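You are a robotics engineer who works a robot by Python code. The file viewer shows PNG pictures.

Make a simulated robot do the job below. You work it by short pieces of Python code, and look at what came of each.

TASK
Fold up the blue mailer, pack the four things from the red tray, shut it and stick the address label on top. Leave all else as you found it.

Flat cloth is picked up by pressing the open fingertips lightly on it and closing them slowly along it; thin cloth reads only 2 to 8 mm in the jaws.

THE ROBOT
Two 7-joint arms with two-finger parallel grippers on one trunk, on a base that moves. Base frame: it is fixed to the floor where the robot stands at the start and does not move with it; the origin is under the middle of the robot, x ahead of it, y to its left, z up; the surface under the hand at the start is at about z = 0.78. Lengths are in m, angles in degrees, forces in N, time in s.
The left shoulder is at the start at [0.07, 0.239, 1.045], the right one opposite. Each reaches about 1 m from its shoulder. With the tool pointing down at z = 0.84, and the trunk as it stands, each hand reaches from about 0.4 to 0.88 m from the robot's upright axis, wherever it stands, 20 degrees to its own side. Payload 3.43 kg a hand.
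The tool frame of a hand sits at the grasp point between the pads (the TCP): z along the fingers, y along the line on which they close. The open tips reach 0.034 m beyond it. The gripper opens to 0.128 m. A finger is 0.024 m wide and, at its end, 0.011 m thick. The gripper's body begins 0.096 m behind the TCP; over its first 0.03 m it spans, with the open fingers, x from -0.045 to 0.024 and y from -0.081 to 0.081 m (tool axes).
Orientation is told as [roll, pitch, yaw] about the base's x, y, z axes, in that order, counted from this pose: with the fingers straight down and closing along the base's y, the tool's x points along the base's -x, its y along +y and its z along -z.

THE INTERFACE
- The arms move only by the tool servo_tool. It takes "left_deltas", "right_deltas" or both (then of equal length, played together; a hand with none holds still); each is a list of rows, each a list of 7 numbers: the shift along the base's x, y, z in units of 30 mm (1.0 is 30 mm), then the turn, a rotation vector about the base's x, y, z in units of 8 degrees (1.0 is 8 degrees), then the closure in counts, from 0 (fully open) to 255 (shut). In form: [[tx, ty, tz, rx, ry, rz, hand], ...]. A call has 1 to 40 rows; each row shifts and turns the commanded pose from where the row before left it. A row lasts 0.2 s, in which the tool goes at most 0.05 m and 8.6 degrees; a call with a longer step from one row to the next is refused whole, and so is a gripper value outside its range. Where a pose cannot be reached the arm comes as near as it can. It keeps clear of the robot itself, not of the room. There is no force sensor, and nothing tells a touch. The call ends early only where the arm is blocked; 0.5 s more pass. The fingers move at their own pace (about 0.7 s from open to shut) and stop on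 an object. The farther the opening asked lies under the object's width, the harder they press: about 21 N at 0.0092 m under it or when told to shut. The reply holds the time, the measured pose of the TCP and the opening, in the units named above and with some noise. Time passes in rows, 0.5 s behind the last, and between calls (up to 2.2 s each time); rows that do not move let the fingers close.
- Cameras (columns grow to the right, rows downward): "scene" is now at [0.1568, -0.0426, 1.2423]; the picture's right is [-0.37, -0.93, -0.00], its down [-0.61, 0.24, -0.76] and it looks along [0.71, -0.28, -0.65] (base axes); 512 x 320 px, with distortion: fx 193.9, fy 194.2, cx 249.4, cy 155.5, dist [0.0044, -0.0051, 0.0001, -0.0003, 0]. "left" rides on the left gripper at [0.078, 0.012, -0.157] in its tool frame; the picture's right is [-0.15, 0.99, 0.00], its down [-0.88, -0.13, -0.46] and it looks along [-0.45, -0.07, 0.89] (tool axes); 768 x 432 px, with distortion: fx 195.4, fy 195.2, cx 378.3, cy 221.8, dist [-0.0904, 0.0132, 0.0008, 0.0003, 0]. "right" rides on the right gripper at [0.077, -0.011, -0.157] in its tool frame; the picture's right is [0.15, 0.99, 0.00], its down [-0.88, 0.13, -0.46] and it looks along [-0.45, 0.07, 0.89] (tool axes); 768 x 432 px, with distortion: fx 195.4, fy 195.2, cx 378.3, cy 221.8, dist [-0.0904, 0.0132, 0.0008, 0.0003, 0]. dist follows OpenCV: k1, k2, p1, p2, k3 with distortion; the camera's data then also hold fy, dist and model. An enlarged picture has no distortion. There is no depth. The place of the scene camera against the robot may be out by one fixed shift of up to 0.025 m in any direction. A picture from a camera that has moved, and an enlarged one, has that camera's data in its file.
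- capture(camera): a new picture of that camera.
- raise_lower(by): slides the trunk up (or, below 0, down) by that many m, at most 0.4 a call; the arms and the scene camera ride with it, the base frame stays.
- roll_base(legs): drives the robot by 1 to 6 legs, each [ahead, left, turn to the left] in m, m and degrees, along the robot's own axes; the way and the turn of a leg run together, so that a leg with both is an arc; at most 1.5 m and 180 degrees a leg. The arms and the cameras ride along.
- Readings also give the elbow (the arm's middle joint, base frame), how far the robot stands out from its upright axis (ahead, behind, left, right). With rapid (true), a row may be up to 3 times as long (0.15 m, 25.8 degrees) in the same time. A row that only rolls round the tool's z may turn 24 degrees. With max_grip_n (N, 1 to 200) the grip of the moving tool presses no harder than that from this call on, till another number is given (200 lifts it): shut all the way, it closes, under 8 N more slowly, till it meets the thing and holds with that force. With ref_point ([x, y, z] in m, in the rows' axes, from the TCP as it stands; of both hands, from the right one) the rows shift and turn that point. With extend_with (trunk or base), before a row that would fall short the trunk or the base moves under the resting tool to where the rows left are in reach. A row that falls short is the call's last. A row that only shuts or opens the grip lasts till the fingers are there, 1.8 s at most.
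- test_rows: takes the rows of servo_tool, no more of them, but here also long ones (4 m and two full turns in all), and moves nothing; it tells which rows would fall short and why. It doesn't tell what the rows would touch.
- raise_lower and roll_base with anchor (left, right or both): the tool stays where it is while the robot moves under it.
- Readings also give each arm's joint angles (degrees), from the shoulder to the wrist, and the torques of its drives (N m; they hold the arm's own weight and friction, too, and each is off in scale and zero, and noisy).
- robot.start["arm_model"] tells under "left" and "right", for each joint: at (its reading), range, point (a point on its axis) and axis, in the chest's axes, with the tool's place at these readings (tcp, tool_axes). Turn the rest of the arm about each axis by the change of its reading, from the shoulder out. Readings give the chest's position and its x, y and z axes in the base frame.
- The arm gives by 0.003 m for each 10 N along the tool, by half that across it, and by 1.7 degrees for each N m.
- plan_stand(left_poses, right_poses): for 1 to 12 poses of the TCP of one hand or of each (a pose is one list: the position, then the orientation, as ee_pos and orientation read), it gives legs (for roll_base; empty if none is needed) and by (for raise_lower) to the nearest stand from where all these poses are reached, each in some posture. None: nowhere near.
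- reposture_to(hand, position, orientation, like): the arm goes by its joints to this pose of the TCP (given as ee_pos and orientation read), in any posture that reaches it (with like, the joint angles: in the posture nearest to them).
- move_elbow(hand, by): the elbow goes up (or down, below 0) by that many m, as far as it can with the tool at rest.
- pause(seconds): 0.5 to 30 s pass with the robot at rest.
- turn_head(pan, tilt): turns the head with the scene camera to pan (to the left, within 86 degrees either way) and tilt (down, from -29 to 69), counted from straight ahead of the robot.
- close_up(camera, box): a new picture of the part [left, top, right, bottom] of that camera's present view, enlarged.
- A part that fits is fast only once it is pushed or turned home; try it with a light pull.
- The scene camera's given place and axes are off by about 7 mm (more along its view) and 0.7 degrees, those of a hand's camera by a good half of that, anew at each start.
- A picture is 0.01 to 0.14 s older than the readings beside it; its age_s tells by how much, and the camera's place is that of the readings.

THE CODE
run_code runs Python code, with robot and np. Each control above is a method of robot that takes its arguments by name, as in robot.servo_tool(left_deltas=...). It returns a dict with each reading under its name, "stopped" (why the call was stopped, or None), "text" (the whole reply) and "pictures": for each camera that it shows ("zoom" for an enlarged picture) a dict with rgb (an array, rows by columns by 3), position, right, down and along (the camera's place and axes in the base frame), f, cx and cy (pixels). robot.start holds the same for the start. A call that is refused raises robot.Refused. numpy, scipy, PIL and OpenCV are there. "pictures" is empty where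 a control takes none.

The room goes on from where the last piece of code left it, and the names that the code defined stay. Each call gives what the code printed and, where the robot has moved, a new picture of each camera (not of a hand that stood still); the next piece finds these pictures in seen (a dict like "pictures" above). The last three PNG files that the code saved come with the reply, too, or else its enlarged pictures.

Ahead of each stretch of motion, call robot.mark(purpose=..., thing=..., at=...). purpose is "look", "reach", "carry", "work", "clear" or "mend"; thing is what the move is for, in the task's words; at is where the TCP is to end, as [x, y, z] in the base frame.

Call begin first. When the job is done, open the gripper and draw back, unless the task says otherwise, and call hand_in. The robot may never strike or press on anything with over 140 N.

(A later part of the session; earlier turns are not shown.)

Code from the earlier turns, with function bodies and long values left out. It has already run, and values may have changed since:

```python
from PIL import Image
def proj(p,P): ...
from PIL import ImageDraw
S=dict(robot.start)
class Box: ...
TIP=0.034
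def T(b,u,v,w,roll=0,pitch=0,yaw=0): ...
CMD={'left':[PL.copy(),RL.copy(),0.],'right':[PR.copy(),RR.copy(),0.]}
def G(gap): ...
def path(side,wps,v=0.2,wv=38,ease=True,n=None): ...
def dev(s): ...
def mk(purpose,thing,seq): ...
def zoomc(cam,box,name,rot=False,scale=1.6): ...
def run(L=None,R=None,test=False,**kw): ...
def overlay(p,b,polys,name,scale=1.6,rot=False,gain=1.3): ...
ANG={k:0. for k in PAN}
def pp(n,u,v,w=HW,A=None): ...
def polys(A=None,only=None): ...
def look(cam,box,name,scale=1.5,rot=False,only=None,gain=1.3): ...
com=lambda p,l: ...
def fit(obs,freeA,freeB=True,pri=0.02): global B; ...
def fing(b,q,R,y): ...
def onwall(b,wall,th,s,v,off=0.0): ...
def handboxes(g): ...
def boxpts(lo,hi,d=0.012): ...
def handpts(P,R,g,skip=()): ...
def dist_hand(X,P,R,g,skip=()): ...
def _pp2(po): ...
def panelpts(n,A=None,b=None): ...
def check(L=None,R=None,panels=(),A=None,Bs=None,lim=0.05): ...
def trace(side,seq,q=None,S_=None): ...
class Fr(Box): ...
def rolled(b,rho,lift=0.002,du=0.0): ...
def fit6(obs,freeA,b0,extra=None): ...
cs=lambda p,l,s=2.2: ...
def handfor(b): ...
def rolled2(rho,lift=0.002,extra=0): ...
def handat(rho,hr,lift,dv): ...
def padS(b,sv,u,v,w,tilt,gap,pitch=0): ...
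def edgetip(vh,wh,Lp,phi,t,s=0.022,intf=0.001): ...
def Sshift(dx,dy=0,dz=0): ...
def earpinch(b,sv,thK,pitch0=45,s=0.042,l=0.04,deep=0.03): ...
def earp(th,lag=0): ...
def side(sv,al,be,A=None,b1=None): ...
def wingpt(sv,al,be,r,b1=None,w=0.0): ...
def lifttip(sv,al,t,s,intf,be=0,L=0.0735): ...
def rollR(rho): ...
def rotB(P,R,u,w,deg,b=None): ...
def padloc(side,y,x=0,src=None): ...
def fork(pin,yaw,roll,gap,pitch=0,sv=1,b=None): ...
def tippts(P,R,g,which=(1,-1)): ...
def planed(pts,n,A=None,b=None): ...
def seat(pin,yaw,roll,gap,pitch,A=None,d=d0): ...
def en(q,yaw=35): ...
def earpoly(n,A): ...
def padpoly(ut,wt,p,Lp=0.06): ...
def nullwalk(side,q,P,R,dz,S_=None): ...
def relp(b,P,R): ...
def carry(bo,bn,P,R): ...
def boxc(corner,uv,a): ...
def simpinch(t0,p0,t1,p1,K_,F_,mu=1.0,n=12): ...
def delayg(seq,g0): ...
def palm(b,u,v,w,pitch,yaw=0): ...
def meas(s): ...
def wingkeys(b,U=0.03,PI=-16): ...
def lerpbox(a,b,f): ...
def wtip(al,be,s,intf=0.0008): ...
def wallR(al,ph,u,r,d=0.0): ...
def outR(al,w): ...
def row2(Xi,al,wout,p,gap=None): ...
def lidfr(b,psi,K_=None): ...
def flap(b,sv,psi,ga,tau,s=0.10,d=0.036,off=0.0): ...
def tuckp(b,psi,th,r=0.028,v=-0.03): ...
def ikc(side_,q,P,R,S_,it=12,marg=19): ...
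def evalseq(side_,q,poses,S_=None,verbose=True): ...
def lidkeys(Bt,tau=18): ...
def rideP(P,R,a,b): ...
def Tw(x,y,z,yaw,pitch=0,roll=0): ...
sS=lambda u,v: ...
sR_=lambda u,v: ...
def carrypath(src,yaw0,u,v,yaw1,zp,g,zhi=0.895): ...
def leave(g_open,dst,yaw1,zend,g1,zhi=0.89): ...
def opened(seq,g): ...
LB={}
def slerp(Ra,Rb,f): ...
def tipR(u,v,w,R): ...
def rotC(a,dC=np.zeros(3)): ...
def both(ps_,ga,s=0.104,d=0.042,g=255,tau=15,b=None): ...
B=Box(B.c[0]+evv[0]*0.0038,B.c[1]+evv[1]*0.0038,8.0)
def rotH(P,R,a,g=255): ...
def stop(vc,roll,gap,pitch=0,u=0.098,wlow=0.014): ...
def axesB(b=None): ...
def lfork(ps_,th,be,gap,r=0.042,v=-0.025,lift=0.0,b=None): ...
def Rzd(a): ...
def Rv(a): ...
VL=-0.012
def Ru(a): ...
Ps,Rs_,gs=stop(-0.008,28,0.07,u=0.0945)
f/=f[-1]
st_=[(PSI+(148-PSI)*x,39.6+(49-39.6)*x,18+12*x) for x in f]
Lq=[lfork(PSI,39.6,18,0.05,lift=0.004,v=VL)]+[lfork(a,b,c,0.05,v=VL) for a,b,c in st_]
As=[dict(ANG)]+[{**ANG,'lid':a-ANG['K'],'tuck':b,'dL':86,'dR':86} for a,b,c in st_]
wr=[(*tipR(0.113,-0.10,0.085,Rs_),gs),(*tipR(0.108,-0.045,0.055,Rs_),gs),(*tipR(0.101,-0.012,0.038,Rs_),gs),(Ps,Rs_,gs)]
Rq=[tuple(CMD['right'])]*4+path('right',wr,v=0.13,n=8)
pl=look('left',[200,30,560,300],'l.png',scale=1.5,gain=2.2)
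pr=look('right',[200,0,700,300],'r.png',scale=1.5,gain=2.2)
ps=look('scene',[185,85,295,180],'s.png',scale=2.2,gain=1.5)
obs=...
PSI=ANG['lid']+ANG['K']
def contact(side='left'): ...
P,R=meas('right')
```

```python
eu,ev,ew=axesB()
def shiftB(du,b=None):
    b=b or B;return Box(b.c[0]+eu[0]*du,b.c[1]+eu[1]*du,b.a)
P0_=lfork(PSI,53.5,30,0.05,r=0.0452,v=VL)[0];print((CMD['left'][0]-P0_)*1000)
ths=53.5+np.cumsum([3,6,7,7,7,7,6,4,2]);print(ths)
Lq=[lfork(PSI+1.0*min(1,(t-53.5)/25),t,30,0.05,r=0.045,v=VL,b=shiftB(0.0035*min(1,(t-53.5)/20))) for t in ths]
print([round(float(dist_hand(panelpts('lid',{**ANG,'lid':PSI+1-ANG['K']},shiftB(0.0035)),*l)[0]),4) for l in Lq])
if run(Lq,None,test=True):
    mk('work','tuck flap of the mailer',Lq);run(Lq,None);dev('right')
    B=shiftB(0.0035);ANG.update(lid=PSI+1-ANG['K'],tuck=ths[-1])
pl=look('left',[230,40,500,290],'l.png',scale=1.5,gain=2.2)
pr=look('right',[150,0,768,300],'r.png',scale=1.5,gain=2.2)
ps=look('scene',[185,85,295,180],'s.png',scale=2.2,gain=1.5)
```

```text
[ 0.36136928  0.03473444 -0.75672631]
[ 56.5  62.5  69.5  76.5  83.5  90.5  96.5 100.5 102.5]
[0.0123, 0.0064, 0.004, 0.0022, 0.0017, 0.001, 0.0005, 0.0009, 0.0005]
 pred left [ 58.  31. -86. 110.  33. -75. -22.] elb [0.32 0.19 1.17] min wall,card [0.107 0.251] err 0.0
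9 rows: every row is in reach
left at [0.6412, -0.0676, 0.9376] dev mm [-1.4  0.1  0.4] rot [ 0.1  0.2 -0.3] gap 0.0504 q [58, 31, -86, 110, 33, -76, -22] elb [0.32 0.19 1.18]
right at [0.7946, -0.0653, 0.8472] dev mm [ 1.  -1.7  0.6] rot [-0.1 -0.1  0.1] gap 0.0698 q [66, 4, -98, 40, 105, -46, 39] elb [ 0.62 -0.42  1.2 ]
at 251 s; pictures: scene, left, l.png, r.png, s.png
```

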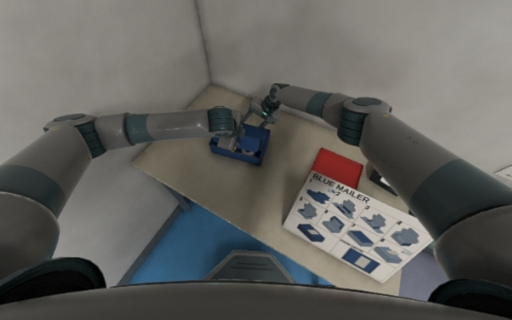

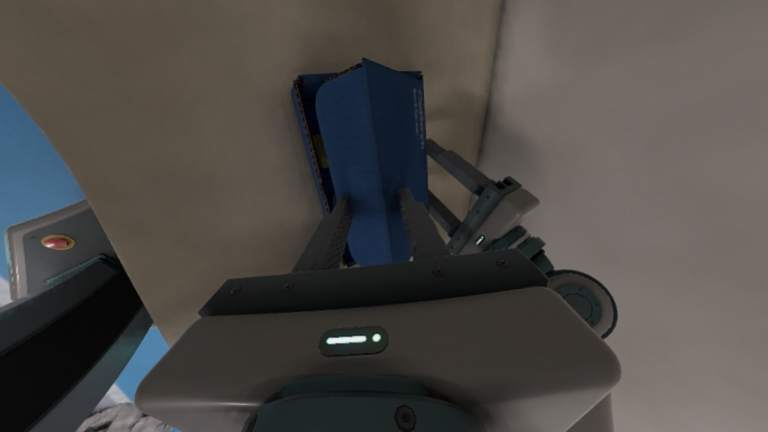

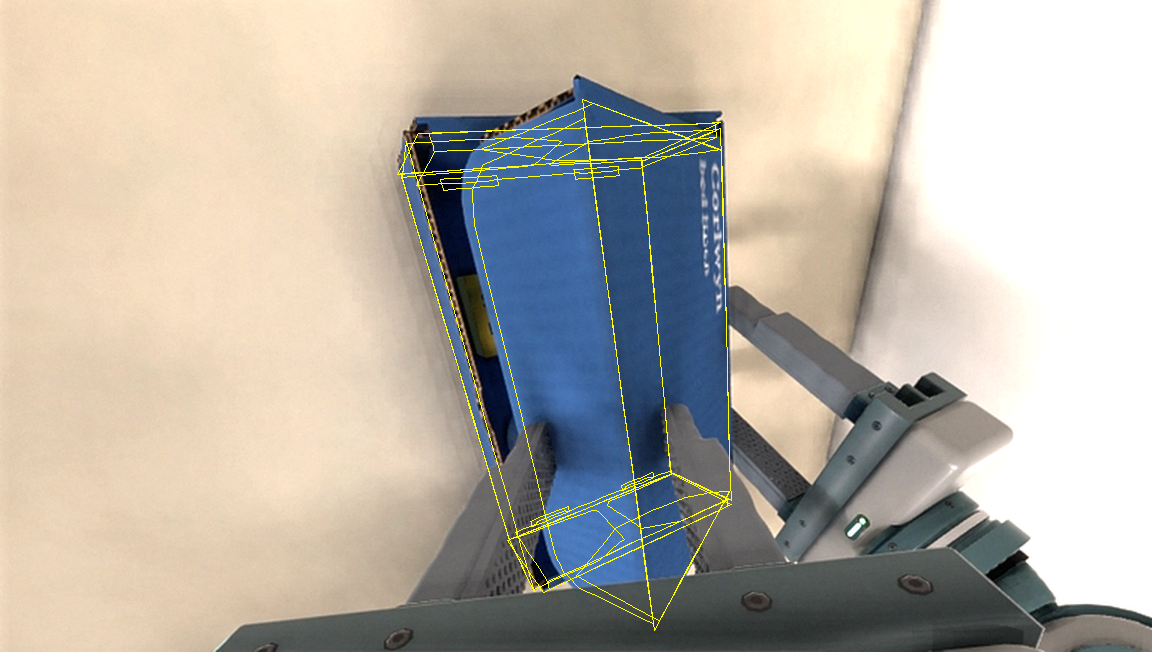

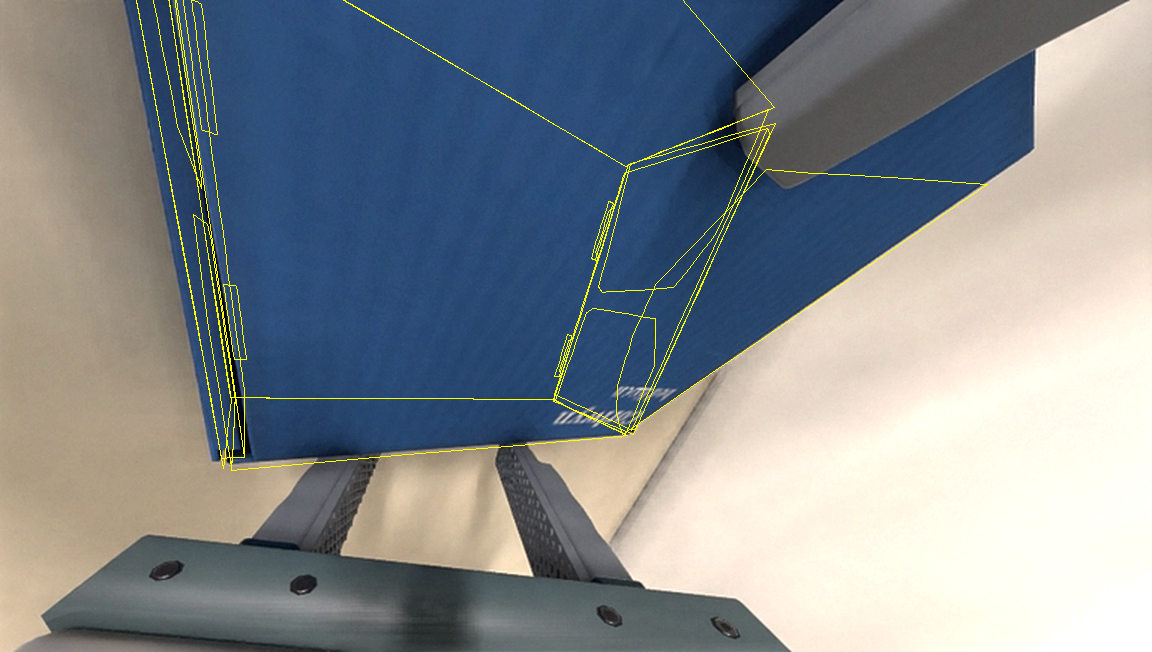

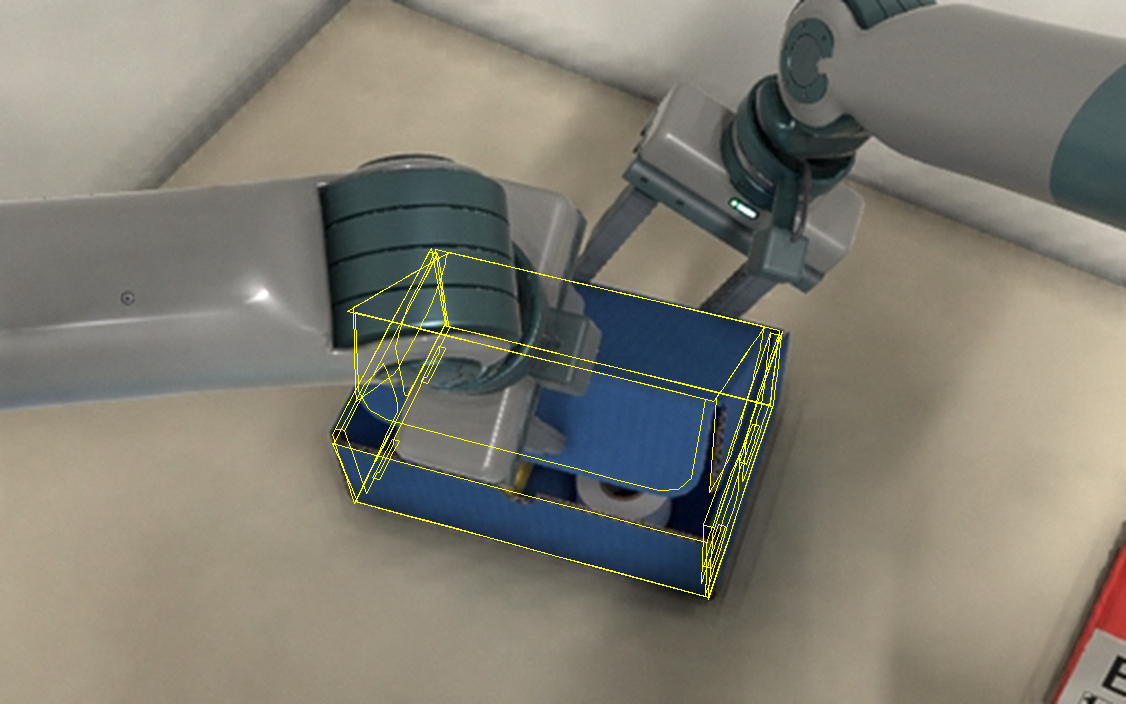

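```python
pl3=look('left',[280,55,400,200],'l.png',scale=1.5,gain=3.0,only=['K'])
ps3=look('scene',[235,135,275,170],'s.png',scale=2.2,gain=2.2,only=['K'])
obs=com(pl,[((579,76),'lid',(0.3,0.108)),((720,113),'oL',(0.078,0.1925)),((415,118),'oL',(-0.078,0.1925)),((463,185),'tuck',(0.3665,0.083)),((410,133),'F',(-0.1495,0.1155)),((545,588),'F',(-0.1495,-0.1155))])
obs+=com(pr,[((1033,149),'lid',(0.3,0.108)),((213,461),'oR',(0.078,-0.1925))])
obs+=cs(ps,[((355,502),'base',(-0.078,0.119,0)),((713,599),'base',(-0.078,-0.119,0)),((788,334),'oR',(0.078,-0.1925)),((672,497),'tuck',(0.3665,-0.083)),((703,541),'F',(-0.1495,-0.1155))])
fit(obs,['lid','tuck','F']);PSI=ANG['lid']+ANG['K'];print('psi',PSI)
contact()
Hh=B.loc(lidfr(B,PSI)[0]);tp=pp('tuck',0.3665,0);ft=pp('F',-0.1495,0);print(tp,ft,np.linalg.norm(tp-Hh),np.linalg.norm(ft-Hh))
```

```text
B [ 0.6994 -0.0492] 5.71 {'lid': 59.9, 'tuck': 101.6, 'F': 87.6} res mm [ 2.7  3.7  4.  12.9  2.1  4.3  1.9  3.7  2.7  3.   4.4  8.9  2.6]
psi 147.25340534585683
[-0.0742 -0.0124  0.1091] tuck r,n 0.0533 0.0089 lid s,n 0.1485 -0.054
[-0.0647 -0.0124  0.1146] tuck r,n 0.0448 0.0019 lid s,n 0.1434 -0.0443
[-0.021  -0.0126  0.1396] tuck r,n 0.0056 -0.0298 lid s,n 0.1202 0.0005
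[-0.0114 -0.0127  0.1451] tuck r,n -0.0029 -0.0367 lid s,n 0.1151 0.0102
[-0.0707384   0.          0.09361775] [-0.07955603  0.          0.074236  ] 0.1518347743951582 0.15940860044039365
at 251 s; pictures: l.png, s.png
```

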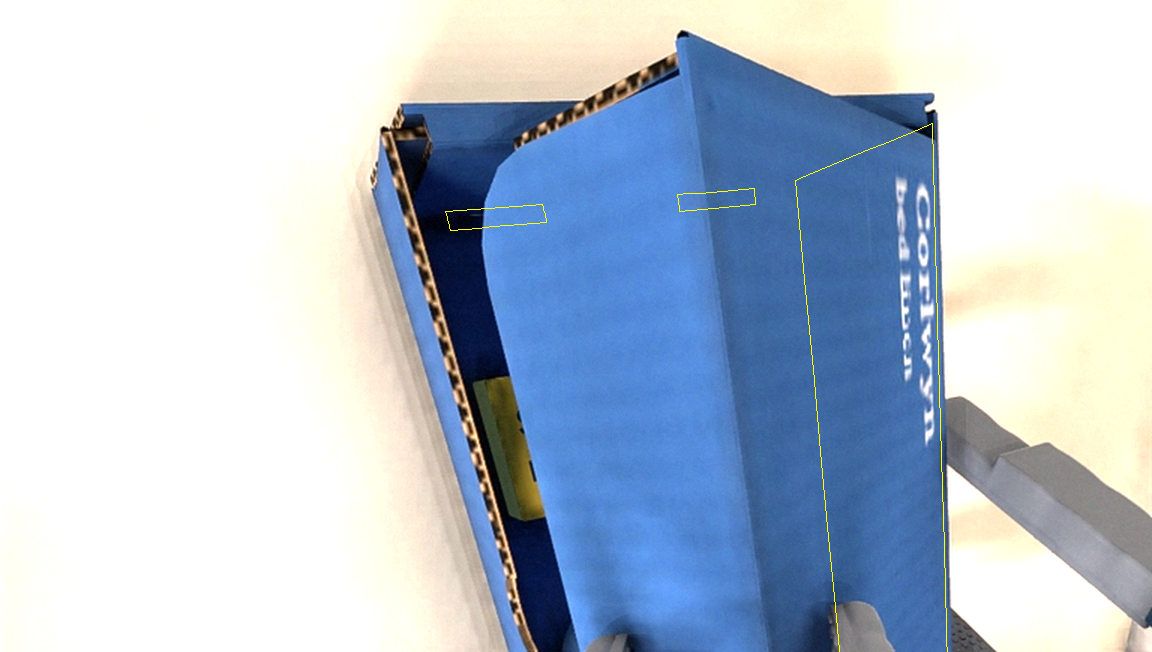

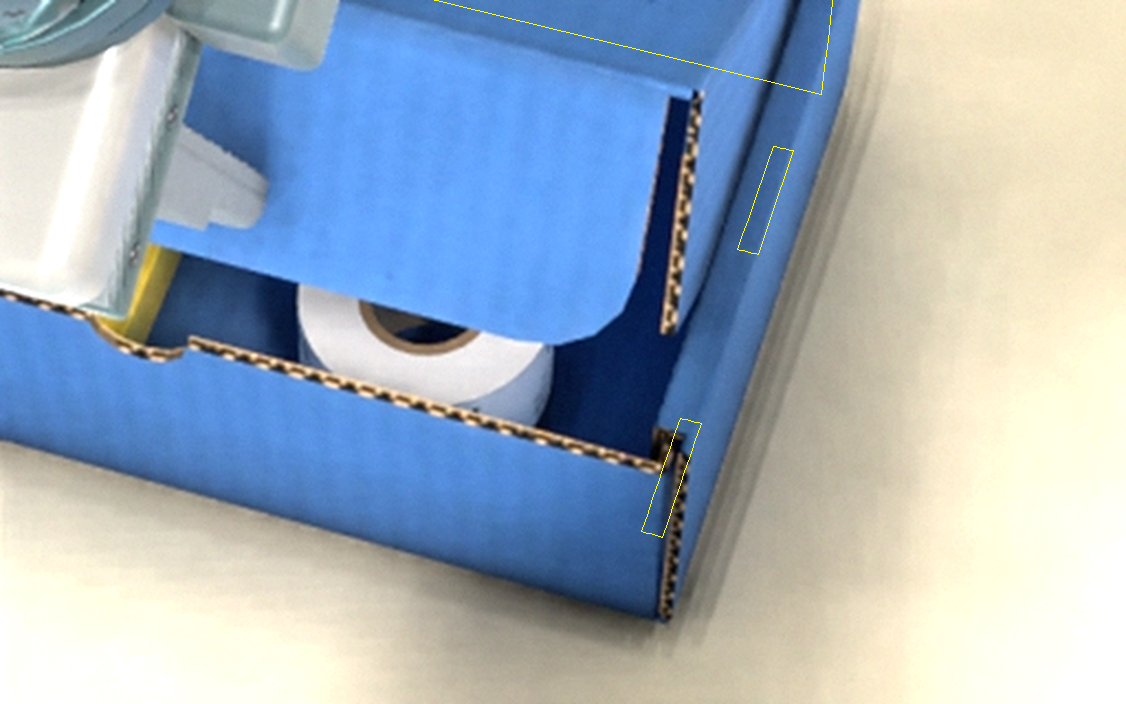

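```python
H,es,en_,ev=lidfr(B,PSI)
PL0,RL0,gL=CMD['left']
Lq=[rotH(PL0,RL0,a,gL) for a in(2,5.5,8.5,10.5)]
if run(Lq,None,test=True):
    mk('work','lid of the mailer',Lq);run(Lq,None);dev('right')
    ANG['lid']+=10.5;PSI+=10.5
contact()
pl=look('left',[230,40,500,290],'l.png',scale=1.5,gain=2.6,only=['K'])
ps=look('scene',[200,110,285,180],'s.png',scale=2.2,gain=1.9,only=['K'])
```

```text
pred left [ 52.  33. -88. 113.  14. -71. -16.] elb [0.29 0.19 1.14] min wall,card [0.118 0.239] err 0.0
4 rows: every row is in reach
left at [0.6297, -0.0691, 0.9125] dev mm [-0.3 -0.2  1.8] rot [ 0.1  0.2 -0.3] gap 0.0504 q [51, 33, -87, 113, 14, -71, -16] elb [0.28 0.19 1.14]
right at [0.7946, -0.0653, 0.8472] dev mm [ 1.  -1.7  0.6] rot [-0.1 -0.1  0.1] gap 0.0698 q [66, 4, -98, 40, 105, -46, 39] elb [ 0.62 -0.42  1.2 ]
[-0.0769 -0.0128  0.0822] tuck r,n 0.0514 0.0081 lid s,n 0.1481 -0.052
[-0.0686 -0.0128  0.0893] tuck r,n 0.0429 0.0012 lid s,n 0.1431 -0.0423
[-0.0301 -0.013   0.1219] tuck r,n 0.0037 -0.0305 lid s,n 0.1198 0.0025
[-0.0217 -0.013   0.129 ] tuck r,n -0.0048 -0.0375 lid s,n 0.1147 0.0122
at 252 s; pictures: scene, left, l.png, s.png
```

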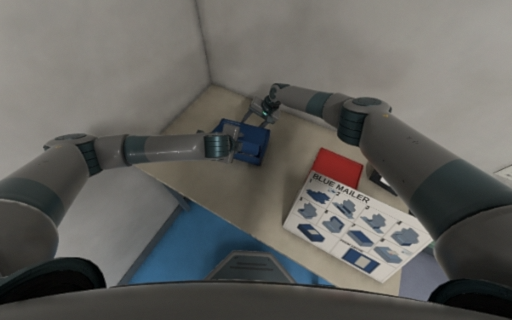

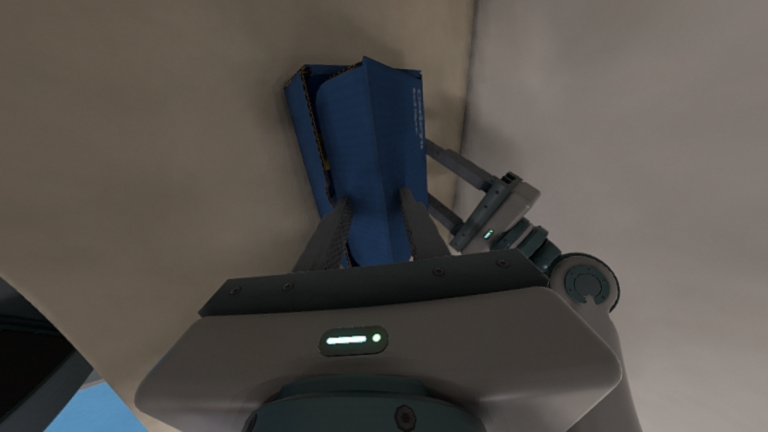

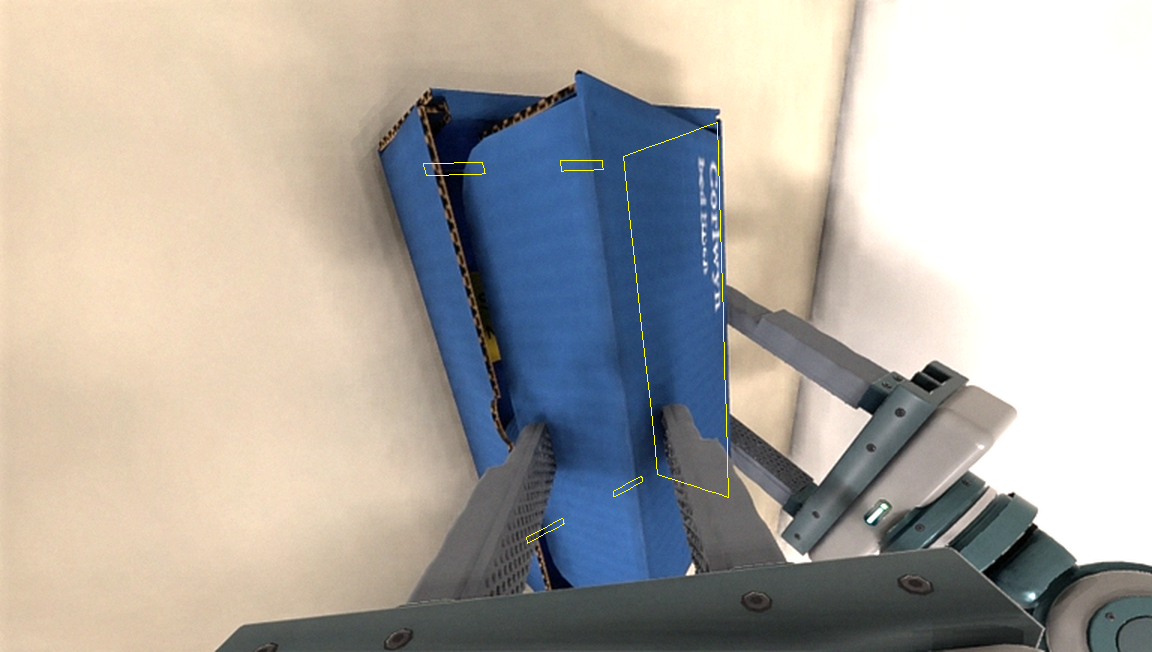

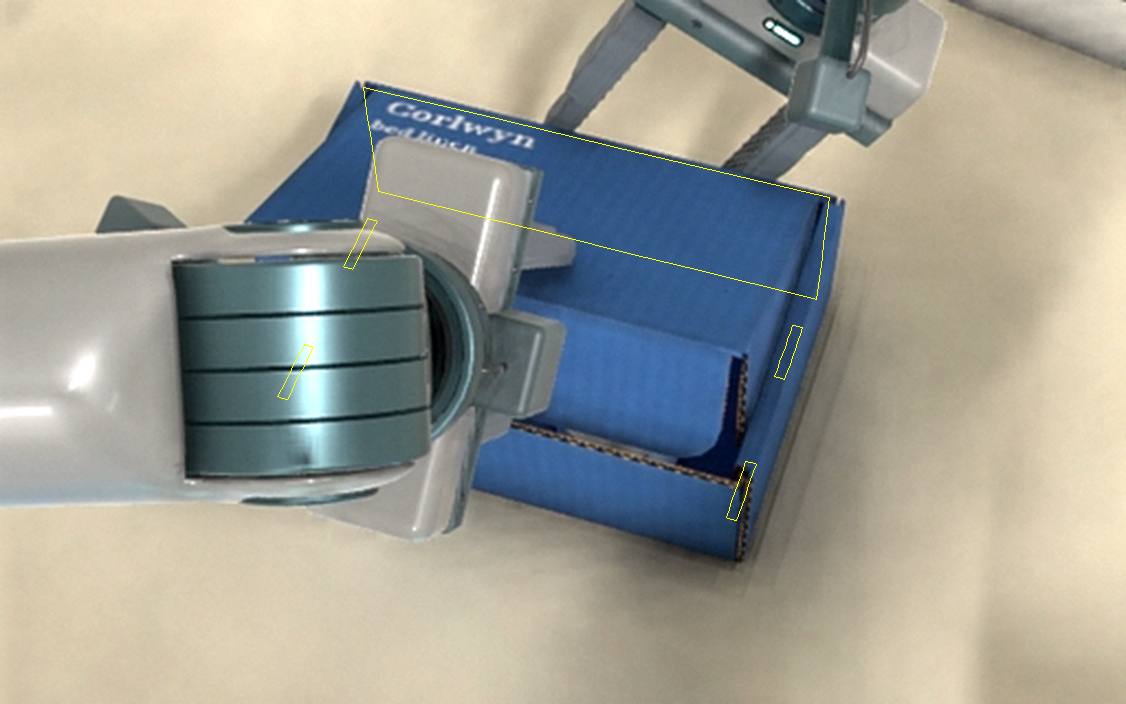

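```python
eu,ev,ew=axesB()
def lpress(ps_,be,gap,s=0.121,v=VL,n=0.0015):
    H,es,en_,_=lidfr(B,ps_);be=np.radians(be);z=eu*np.sin(be)-ew*np.cos(be);e=eu*np.cos(be)+ew*np.sin(be);R=np.array([ev,np.cross(z,ev),z]).T
    return H+s*es-n*en_+v*ev-e*gap/2-z*TIP,R,G(gap)
pl_=[(160,41,0.05),(162.5,34.5,0.05),(165.3,28,0.05),(168.5,22,0.05),(172.5,17,0.055),(176.5,13,0.055),(179.8,11,0.055),(181.3,10,0.055)]
Lq=[lpress(*a) for a in pl_]
for l,a in zip(Lq,pl_): print(a,[B.loc(l[0]+l[1]@np.array([0,y,TIP]))[[0,2]].round(4) for y in(-a[2]/2-0.011,-a[2]/2,a[2]/2)],dist_hand(handpts(*l),*CMD['right']))
Lq=delayg(Lq,CMD['left'][2])
if run(Lq,None,test=True):
    mk('work','lid of the mailer',Lq);run(Lq,None);dev('right')
    ANG.update(lid=180-ANG['K'],tuck=87,dL=90,dR=90);PSI=180
contact()
pl=look('left',[230,20,520,290],'l.png',scale=1.5,gain=2.6,only=['K','lid','F'])
pr=look('right',[150,0,768,300],'r.png',scale=1.5,gain=2.2,only=['K','lid','F'])
ps=look('scene',[200,110,285,180],'s.png',scale=2.2,gain=1.9,only=['K','lid','F'])
```

```text
(160, 41, 0.05) [array([-0.0794,  0.077 ]), array([-0.0711,  0.0842]), array([-0.0333,  0.117 ])] (np.float64(0.06489522701736135), 'cam')
(162.5, 34.5, 0.05) [array([-0.0854,  0.0775]), array([-0.0763,  0.0837]), array([-0.0351,  0.112 ])] (np.float64(0.054391375040071625), 'cam')
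(165.3, 28, 0.05) [array([-0.0907,  0.0777]), array([-0.081 ,  0.0829]), array([-0.0368,  0.1064])] (np.float64(0.044469212777407494), 'cam')
(168.5, 22, 0.05) [array([-0.095,  0.077]), array([-0.0848,  0.0811]), array([-0.0384,  0.0998])] (np.float64(0.036509672211877314), 'cam')
(172.5, 17, 0.055) [array([-0.103 ,  0.0722]), array([-0.0925,  0.0754]), array([-0.0399,  0.0915])] (np.float64(0.03056372405593811), 'cam')
(176.5, 13, 0.055) [array([-0.1051,  0.0683]), array([-0.0944,  0.0707]), array([-0.0408,  0.0831])] (np.float64(0.025268169806989475), 'cam')
(179.8, 11, 0.055) [array([-0.1059,  0.0636]), array([-0.0951,  0.0657]), array([-0.0411,  0.0761])] (np.float64(0.02340441343627088), 'cam')
(181.3, 10, 0.055) [array([-0.1061,  0.0615]), array([-0.0953,  0.0634]), array([-0.0412,  0.073 ])] (np.float64(0.023280591003769887), 'cam')
 pred left [ 60.  26. -87.  96.  53. -78. -32.] elb [0.35 0.17 1.17] min wall,card [0.12  0.239] err 0.0
9 rows: every row is in reach
left at [0.6272, -0.068, 0.8829] dev mm [0.4 0.5 0.2] rot [-0.5 -0.  -0.3] gap 0.0555 q [60, 27, -87, 96, 54, -77, -32] elb [0.35 0.17 1.18]
right at [0.7944, -0.0639, 0.8462] dev mm [ 0.8 -0.3 -0.4] rot [-0.1 -0.1  0. ] gap 0.0698 q [66, 5, -98, 40, 104, -46, 40] elb [ 0.62 -0.42  1.2 ]
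[-0.106  -0.0117  0.0617] tuck r,n 0.0144 0.0346 lid s,n 0.1858 -0.0125
[-0.0951 -0.0117  0.0636] tuck r,n 0.0119 0.0239 lid s,n 0.175 -0.0106
[-0.0405 -0.0119  0.0732] tuck r,n -0.0006 -0.0302 lid s,n 0.1203 -0.001
[-0.0296 -0.012   0.0751] tuck r,n -0.0031 -0.0409 lid s,n 0.1095 0.0009
at 254 s; pictures: scene, left, l.png, r.png, s.png
```

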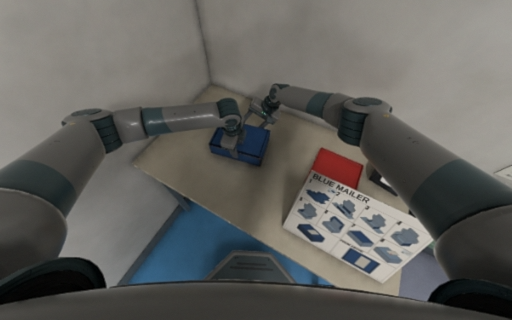

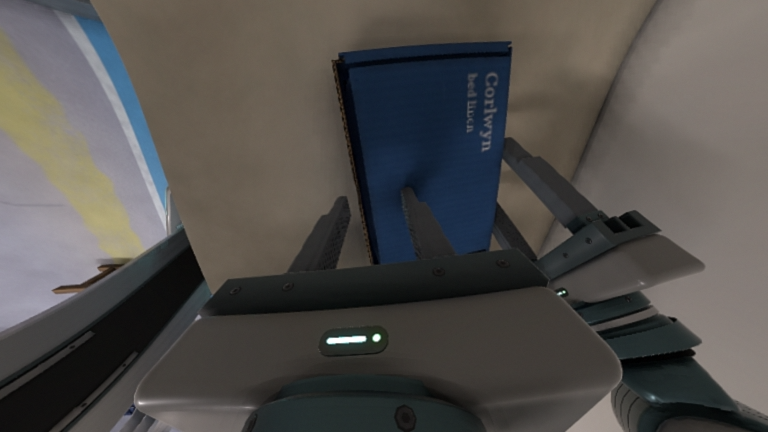

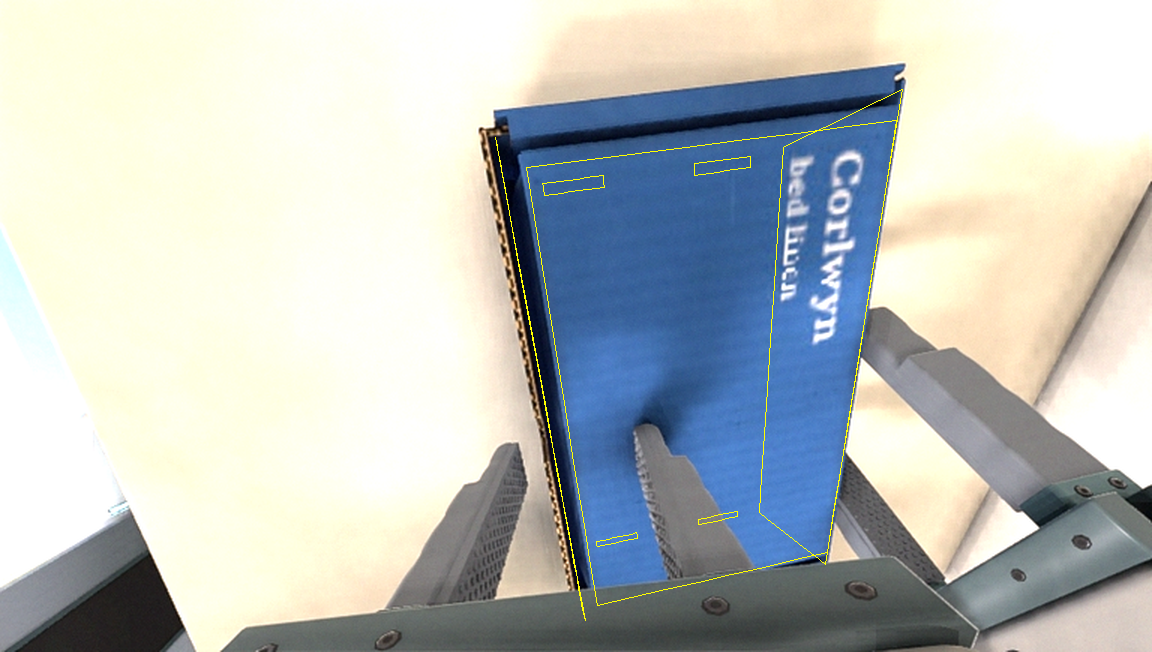

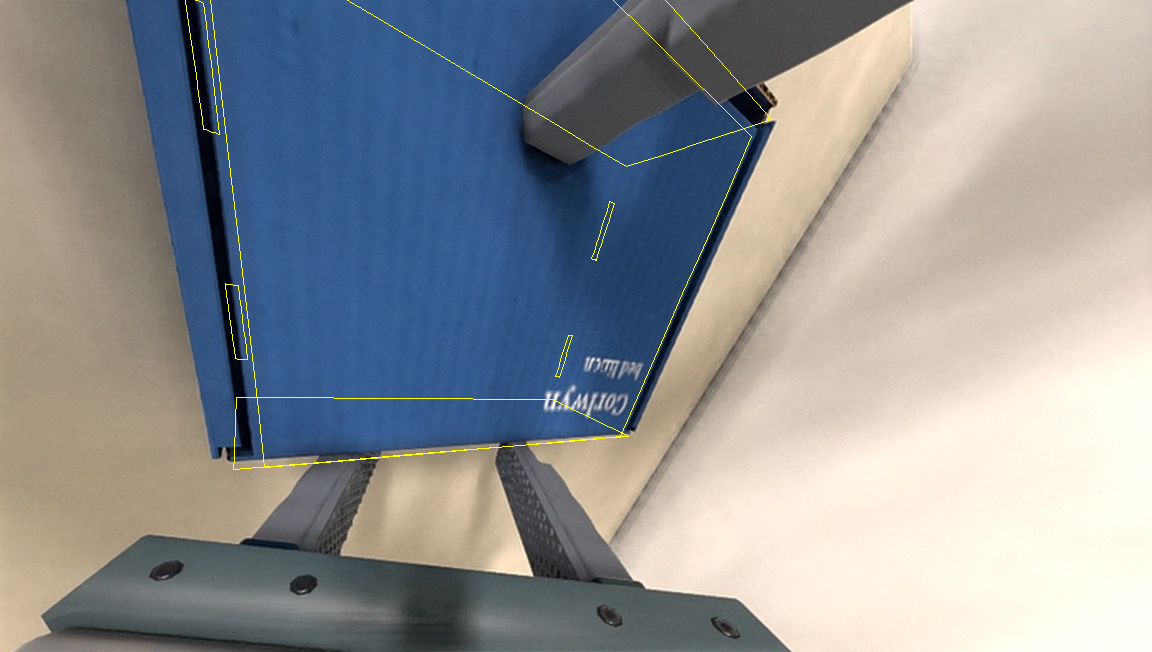

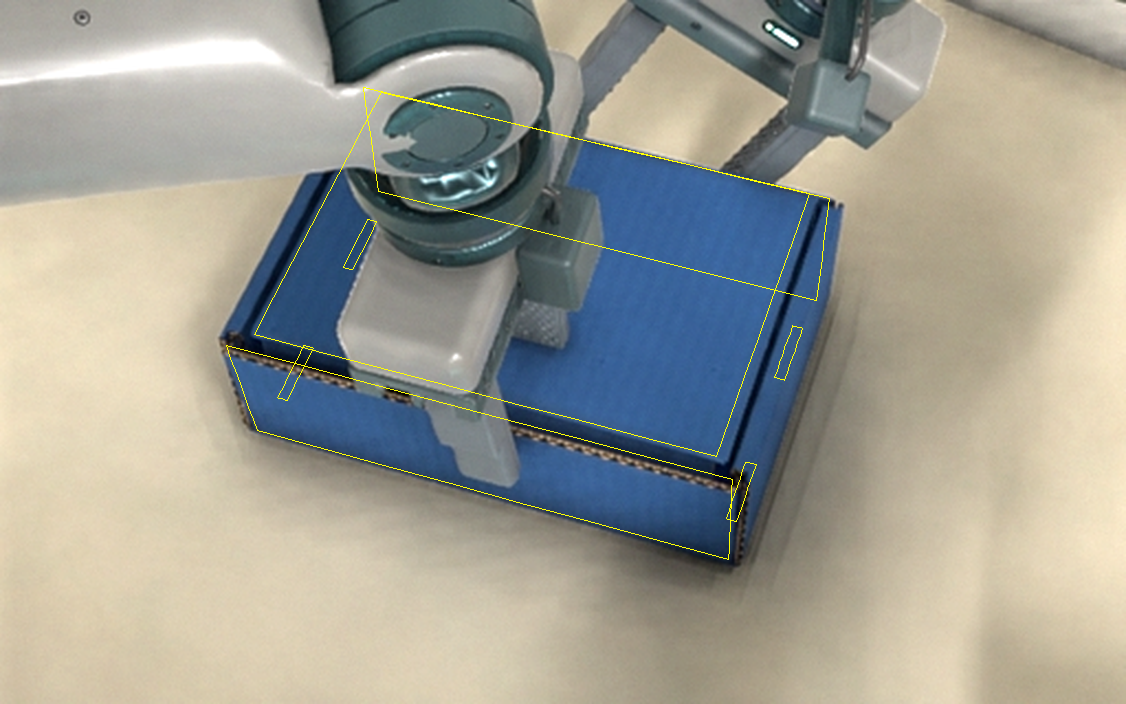

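```python
PL0,RL0,gL=CMD['left']
Lq=[(PL0+np.array([0,0,z]),RL0,gL) for z in(0.003,0.009,0.02,0.03)]
mk('clear','lid of the mailer',Lq);run(Lq,None)
pl=look('left',[230,20,520,290],'l.png',scale=1.5,gain=2.6,only=['K','lid','F'])
pr=look('right',[150,0,768,300],'r.png',scale=1.5,gain=2.2,only=['K','lid','F'])
ps=look('scene',[200,110,285,180],'s.png',scale=2.2,gain=1.9,only=['K','lid','F'])
```

```text
left at [0.6276, -0.0692, 0.9144] dev mm [ 0.8 -0.7  1.7] rot [-0.4  0.1 -0.2] gap 0.0553 q [62, 27, -86, 99, 55, -80, -31] elb [0.35 0.17 1.19]
at 255 s; pictures: scene, left, l.png, r.png, s.png
```

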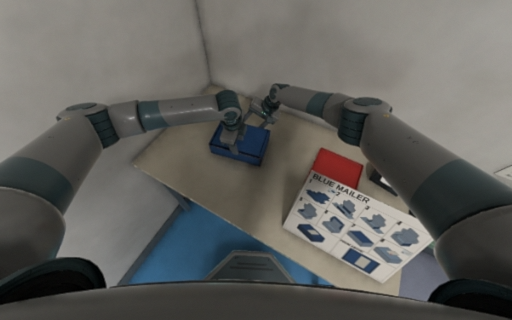

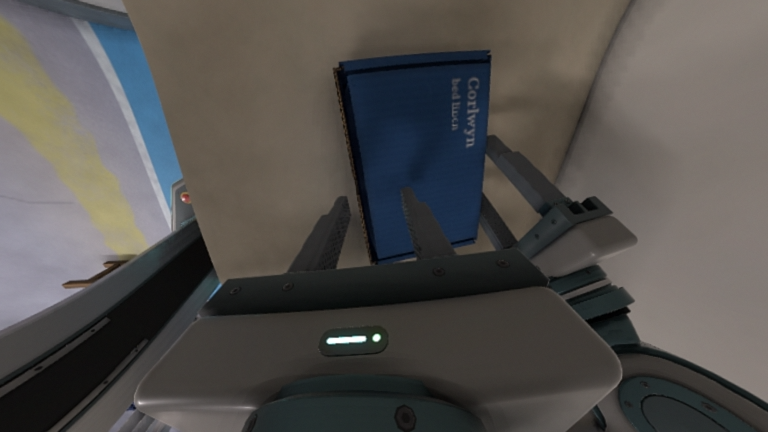

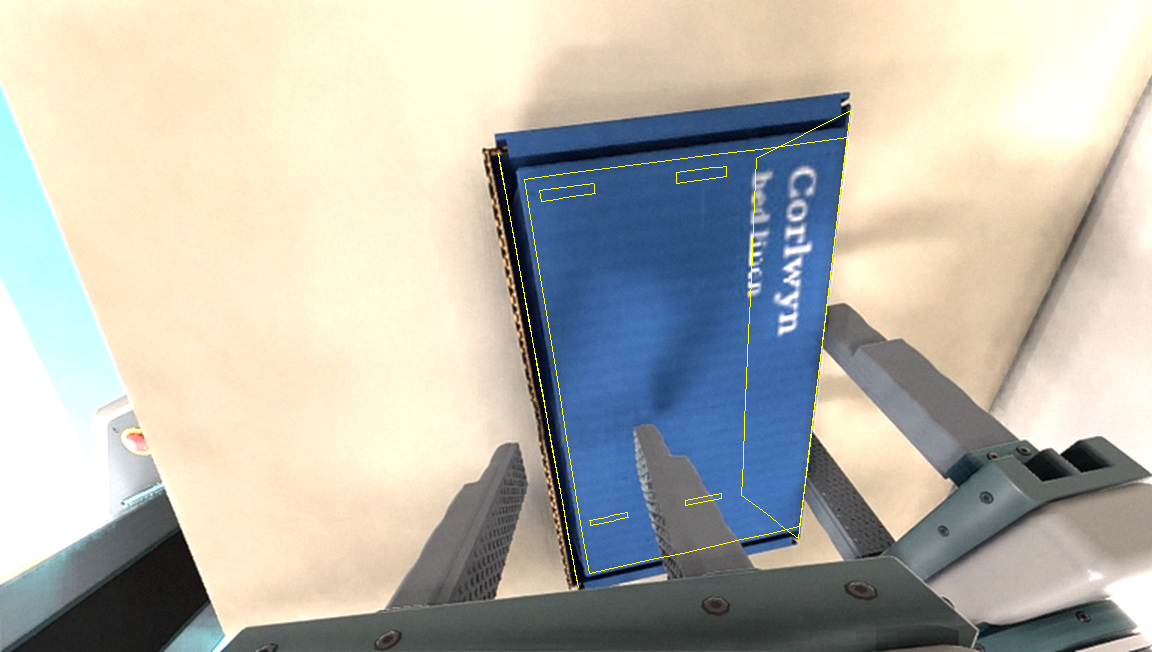

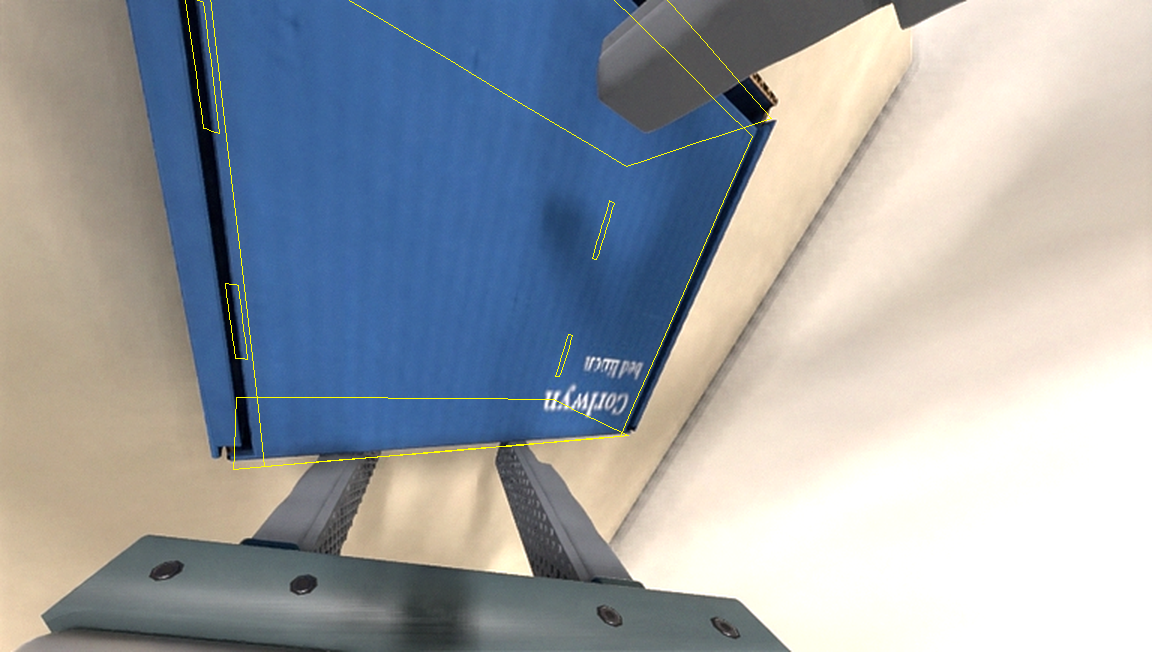

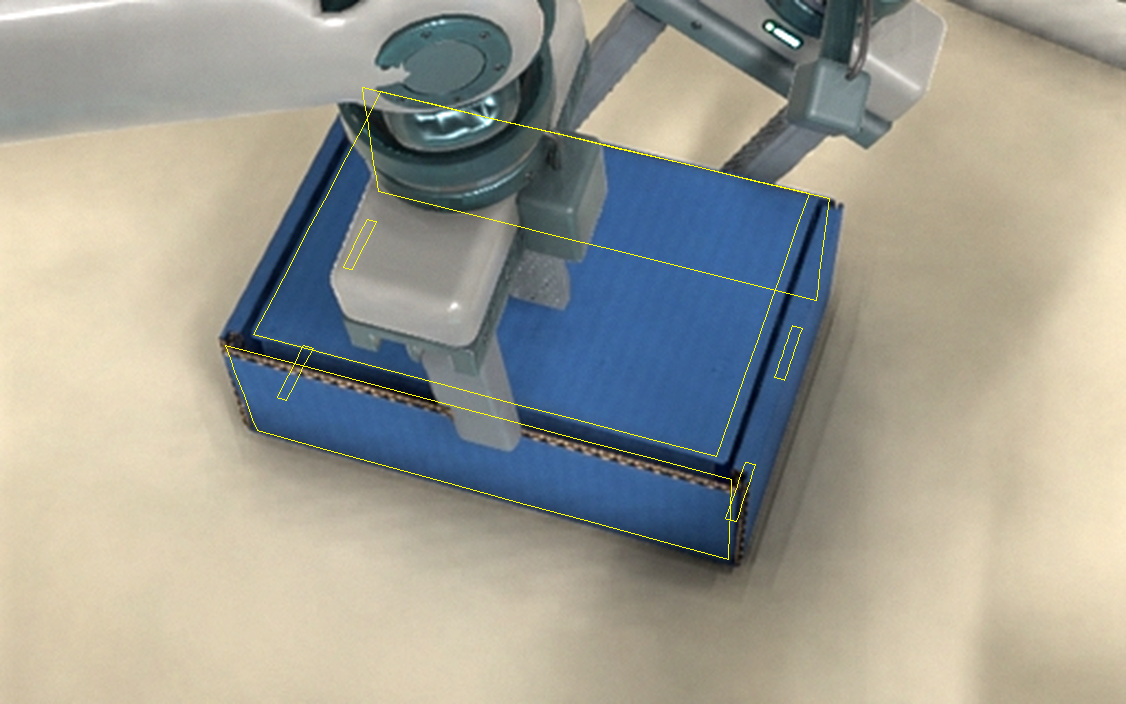

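```python
pd=zoomc('scene',[350,135,450,215],'s.png',scale=2.2)
im=Image.open('s.png');D=ImageDraw.Draw(im)
print(LB)
Q=np.array([list(LB[k][:2])+[0.855] for k in('FR','FL','BL','BR','FR')]);uv=(proj(pd,Q)+.5)*2.2-.5;D.line([tuple(x) for x in uv],fill=(255,0,0));im.save('s.png')
pw=zoomc('scene',[340,60,512,320],'w.png',scale=2.0)
fl,fr_,bl,br=[np.array(LB[k][:2]) for k in('FL','FR','BL','BR')]
ax=((bl+br)-(fl+fr_));ax/=np.linalg.norm(ax);YL=np.degrees(np.arctan2(ax[1],ax[0]));fc=(fl+fr_)/2;print(YL,fc)
gp=fc+ax*0.008
Ph,Rh=Tw(gp[0],gp[1],0.90,YL)
Pr0,Rr0,_=CMD['right'];Pl0,Rl0,_=CMD['left']
qR0=np.array(S['right_joint angles']);qL0=np.array(S['left_joint angles'])
def tipW(x,y,z,R): return np.array([x,y,z])-R[:,2]*TIP,R
wr=[(*tipR(0.108,-0.025,0.055,Rr0),G(0.07)),(*tipR(0.112,-0.09,0.12,slerp(Rr0,Rh,0.1)),G(0.075)),(*tipW(0.80,-0.36,0.94,slerp(Rr0,Rh,0.5)),G(0.085)),(*tipW(0.745,-0.60,0.935,slerp(Rr0,Rh,0.92)),G(0.095)),(Ph,Rh,G(0.095))]
Rq=path('right',wr,v=0.22,wv=38)
Rl1=Rv(-12)@Rl0;print(Rl1[:,2],Rl0[:,2])
wl=[(*tipR(-0.085,0.04,0.17,slerp(Rl0,Rl1,0.4)),G(0.08)),(*tipR(-0.09,0.15,0.24,Rl1),0)]
Lq=path('left',wl,v=0.15)
print(len(Rq),len(Lq));check(Lq,Rq,panels=('lid','K','oR','F'),lim=0.08)
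run(Lq,Rq,test=True)
qr_,_=evalseq('right',qR0,[w[:2] for w in wr]+[Tw(gp[0],gp[1],0.85,YL),Tw(gp[0]-0.02,gp[1],0.90,YL),Tw(0.69,-0.35,0.92,-5),T(B,-0.044,-0.02,0.08)]);ql_,_=evalseq('left',qL0,[w[:2] for w in wl])
```

```text
{'FR': array([ 0.696319  , -0.71475742,  0.85504222]), 'FL': array([ 0.71940771, -0.64291186,  0.85460277]), 'BL': array([ 0.82837116, -0.67761411,  0.85481289]), 'BR': array([ 0.80445144, -0.7489305 ,  0.85603431]), 'barL': array([ 0.74699856, -0.64019626,  0.85065722]), 'barR': array([ 0.71611655, -0.73386887,  0.85432718])}
-17.60202675851501 [ 0.70786335 -0.67883464]
[ 0.37275075  0.03724214 -0.92718385] [ 0.17278791  0.01726353 -0.98480775]
17 9
{'L-R': (0.053, 0, 'cam'), 'L-lid': (0.042, 0, 'tip'), 'L-F': (0.037, 0, 'tip'), 'R-table(body)': (0.056, 0, ''), 'R-lid': (0.012, 0, 'tip'), 'R-K': (0.012, 0, 'tip'), 'R-oR': (0.022, 1, 'fin')}
 pred left [ 69.  52. -79. 118.  59. -77. -39.] elb [0.23 0.29 1.27] min wall,card [0.029 0.27 ] err 0.0
 pred right [  88.   75. -121.  105.   80.  -58.   70.] elb [ 0.52 -0.89  1.35] min wall,card [0.462 0.138] err 0.0
17 rows: every row is in reach
   r [ 68   6 -96  40 106 -48  37] elb [ 0.63 -0.43  1.21] wr [ 0.82 -0.19  1.07] clr [ 0.46  0.14 29.34 -0.  ] hand wall 0.12 tab 0.04
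   r [  75   18 -101   60  102  -49   52] elb [ 0.66 -0.51  1.26] wr [ 0.83 -0.24  1.15] clr [ 0.52  0.21 41.35 -0.  ] hand wall 0.11 tab 0.11
   r [  86   44 -110   90   93  -54   70] elb [ 0.65 -0.7   1.34] wr [ 0.8  -0.43  1.2 ] clr [ 0.58  0.23 36.54 -0.  ] hand wall 0.13 tab 0.15
   r [  91   68 -119  104   84  -61   74] elb [ 0.56 -0.85  1.36] wr [ 0.74 -0.61  1.2 ] clr [ 0.77  0.23 28.28 -0.  ] hand wall 0.17 tab 0.15
   r [  88   75 -122  104   80  -58   70] elb [ 0.52 -0.89  1.35] wr [ 0.72 -0.68  1.17] clr [ 0.97  0.19 25.3  -0.  ] hand wall 0.19 tab 0.12
   r [  83   71 -124  100   79  -51   71] elb [ 0.54 -0.87  1.34] wr [ 0.72 -0.68  1.12] clr [ 0.97  0.16 23.49 -0.  ] hand wall 0.19 tab 0.07
   r [  89   77 -123  108   78  -58   73] elb [ 0.51 -0.89  1.35] wr [ 0.7  -0.68  1.17] clr [ 0.97  0.18 24.36 -0.  ] hand wall 0.21 tab 0.12
   r [  87   37 -116  106   80  -64   96] elb [ 0.67 -0.65  1.34] wr [ 0.69 -0.35  1.19] clr [ 0.64  0.16 25.22 -0.  ] hand wall 0.25 tab 0.14
   r [  78    0 -111   67   86  -66   85] elb [ 0.63 -0.38  1.27] wr [ 0.66 -0.07  1.13] clr [ 0.36  0.16 23.08 -0.  ] hand wall 0.30 tab 0.08
   l [ 66  36 -83 111  56 -82 -30] elb [0.32 0.23 1.22] wr [ 0.54 -0.02  1.21] clr [ 0.08  0.33 32.79 -0.  ] hand wall 0.25 tab 0.16
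   l [ 69  52 -79 117  59 -77 -39] elb [0.23 0.29 1.27] wr [0.49 0.08 1.27] clr [ 0.03  0.45 27.03 -0.  ] hand wall 0.15 tab 0.23
at 255 s; pictures: scene, s.png, w.png
```

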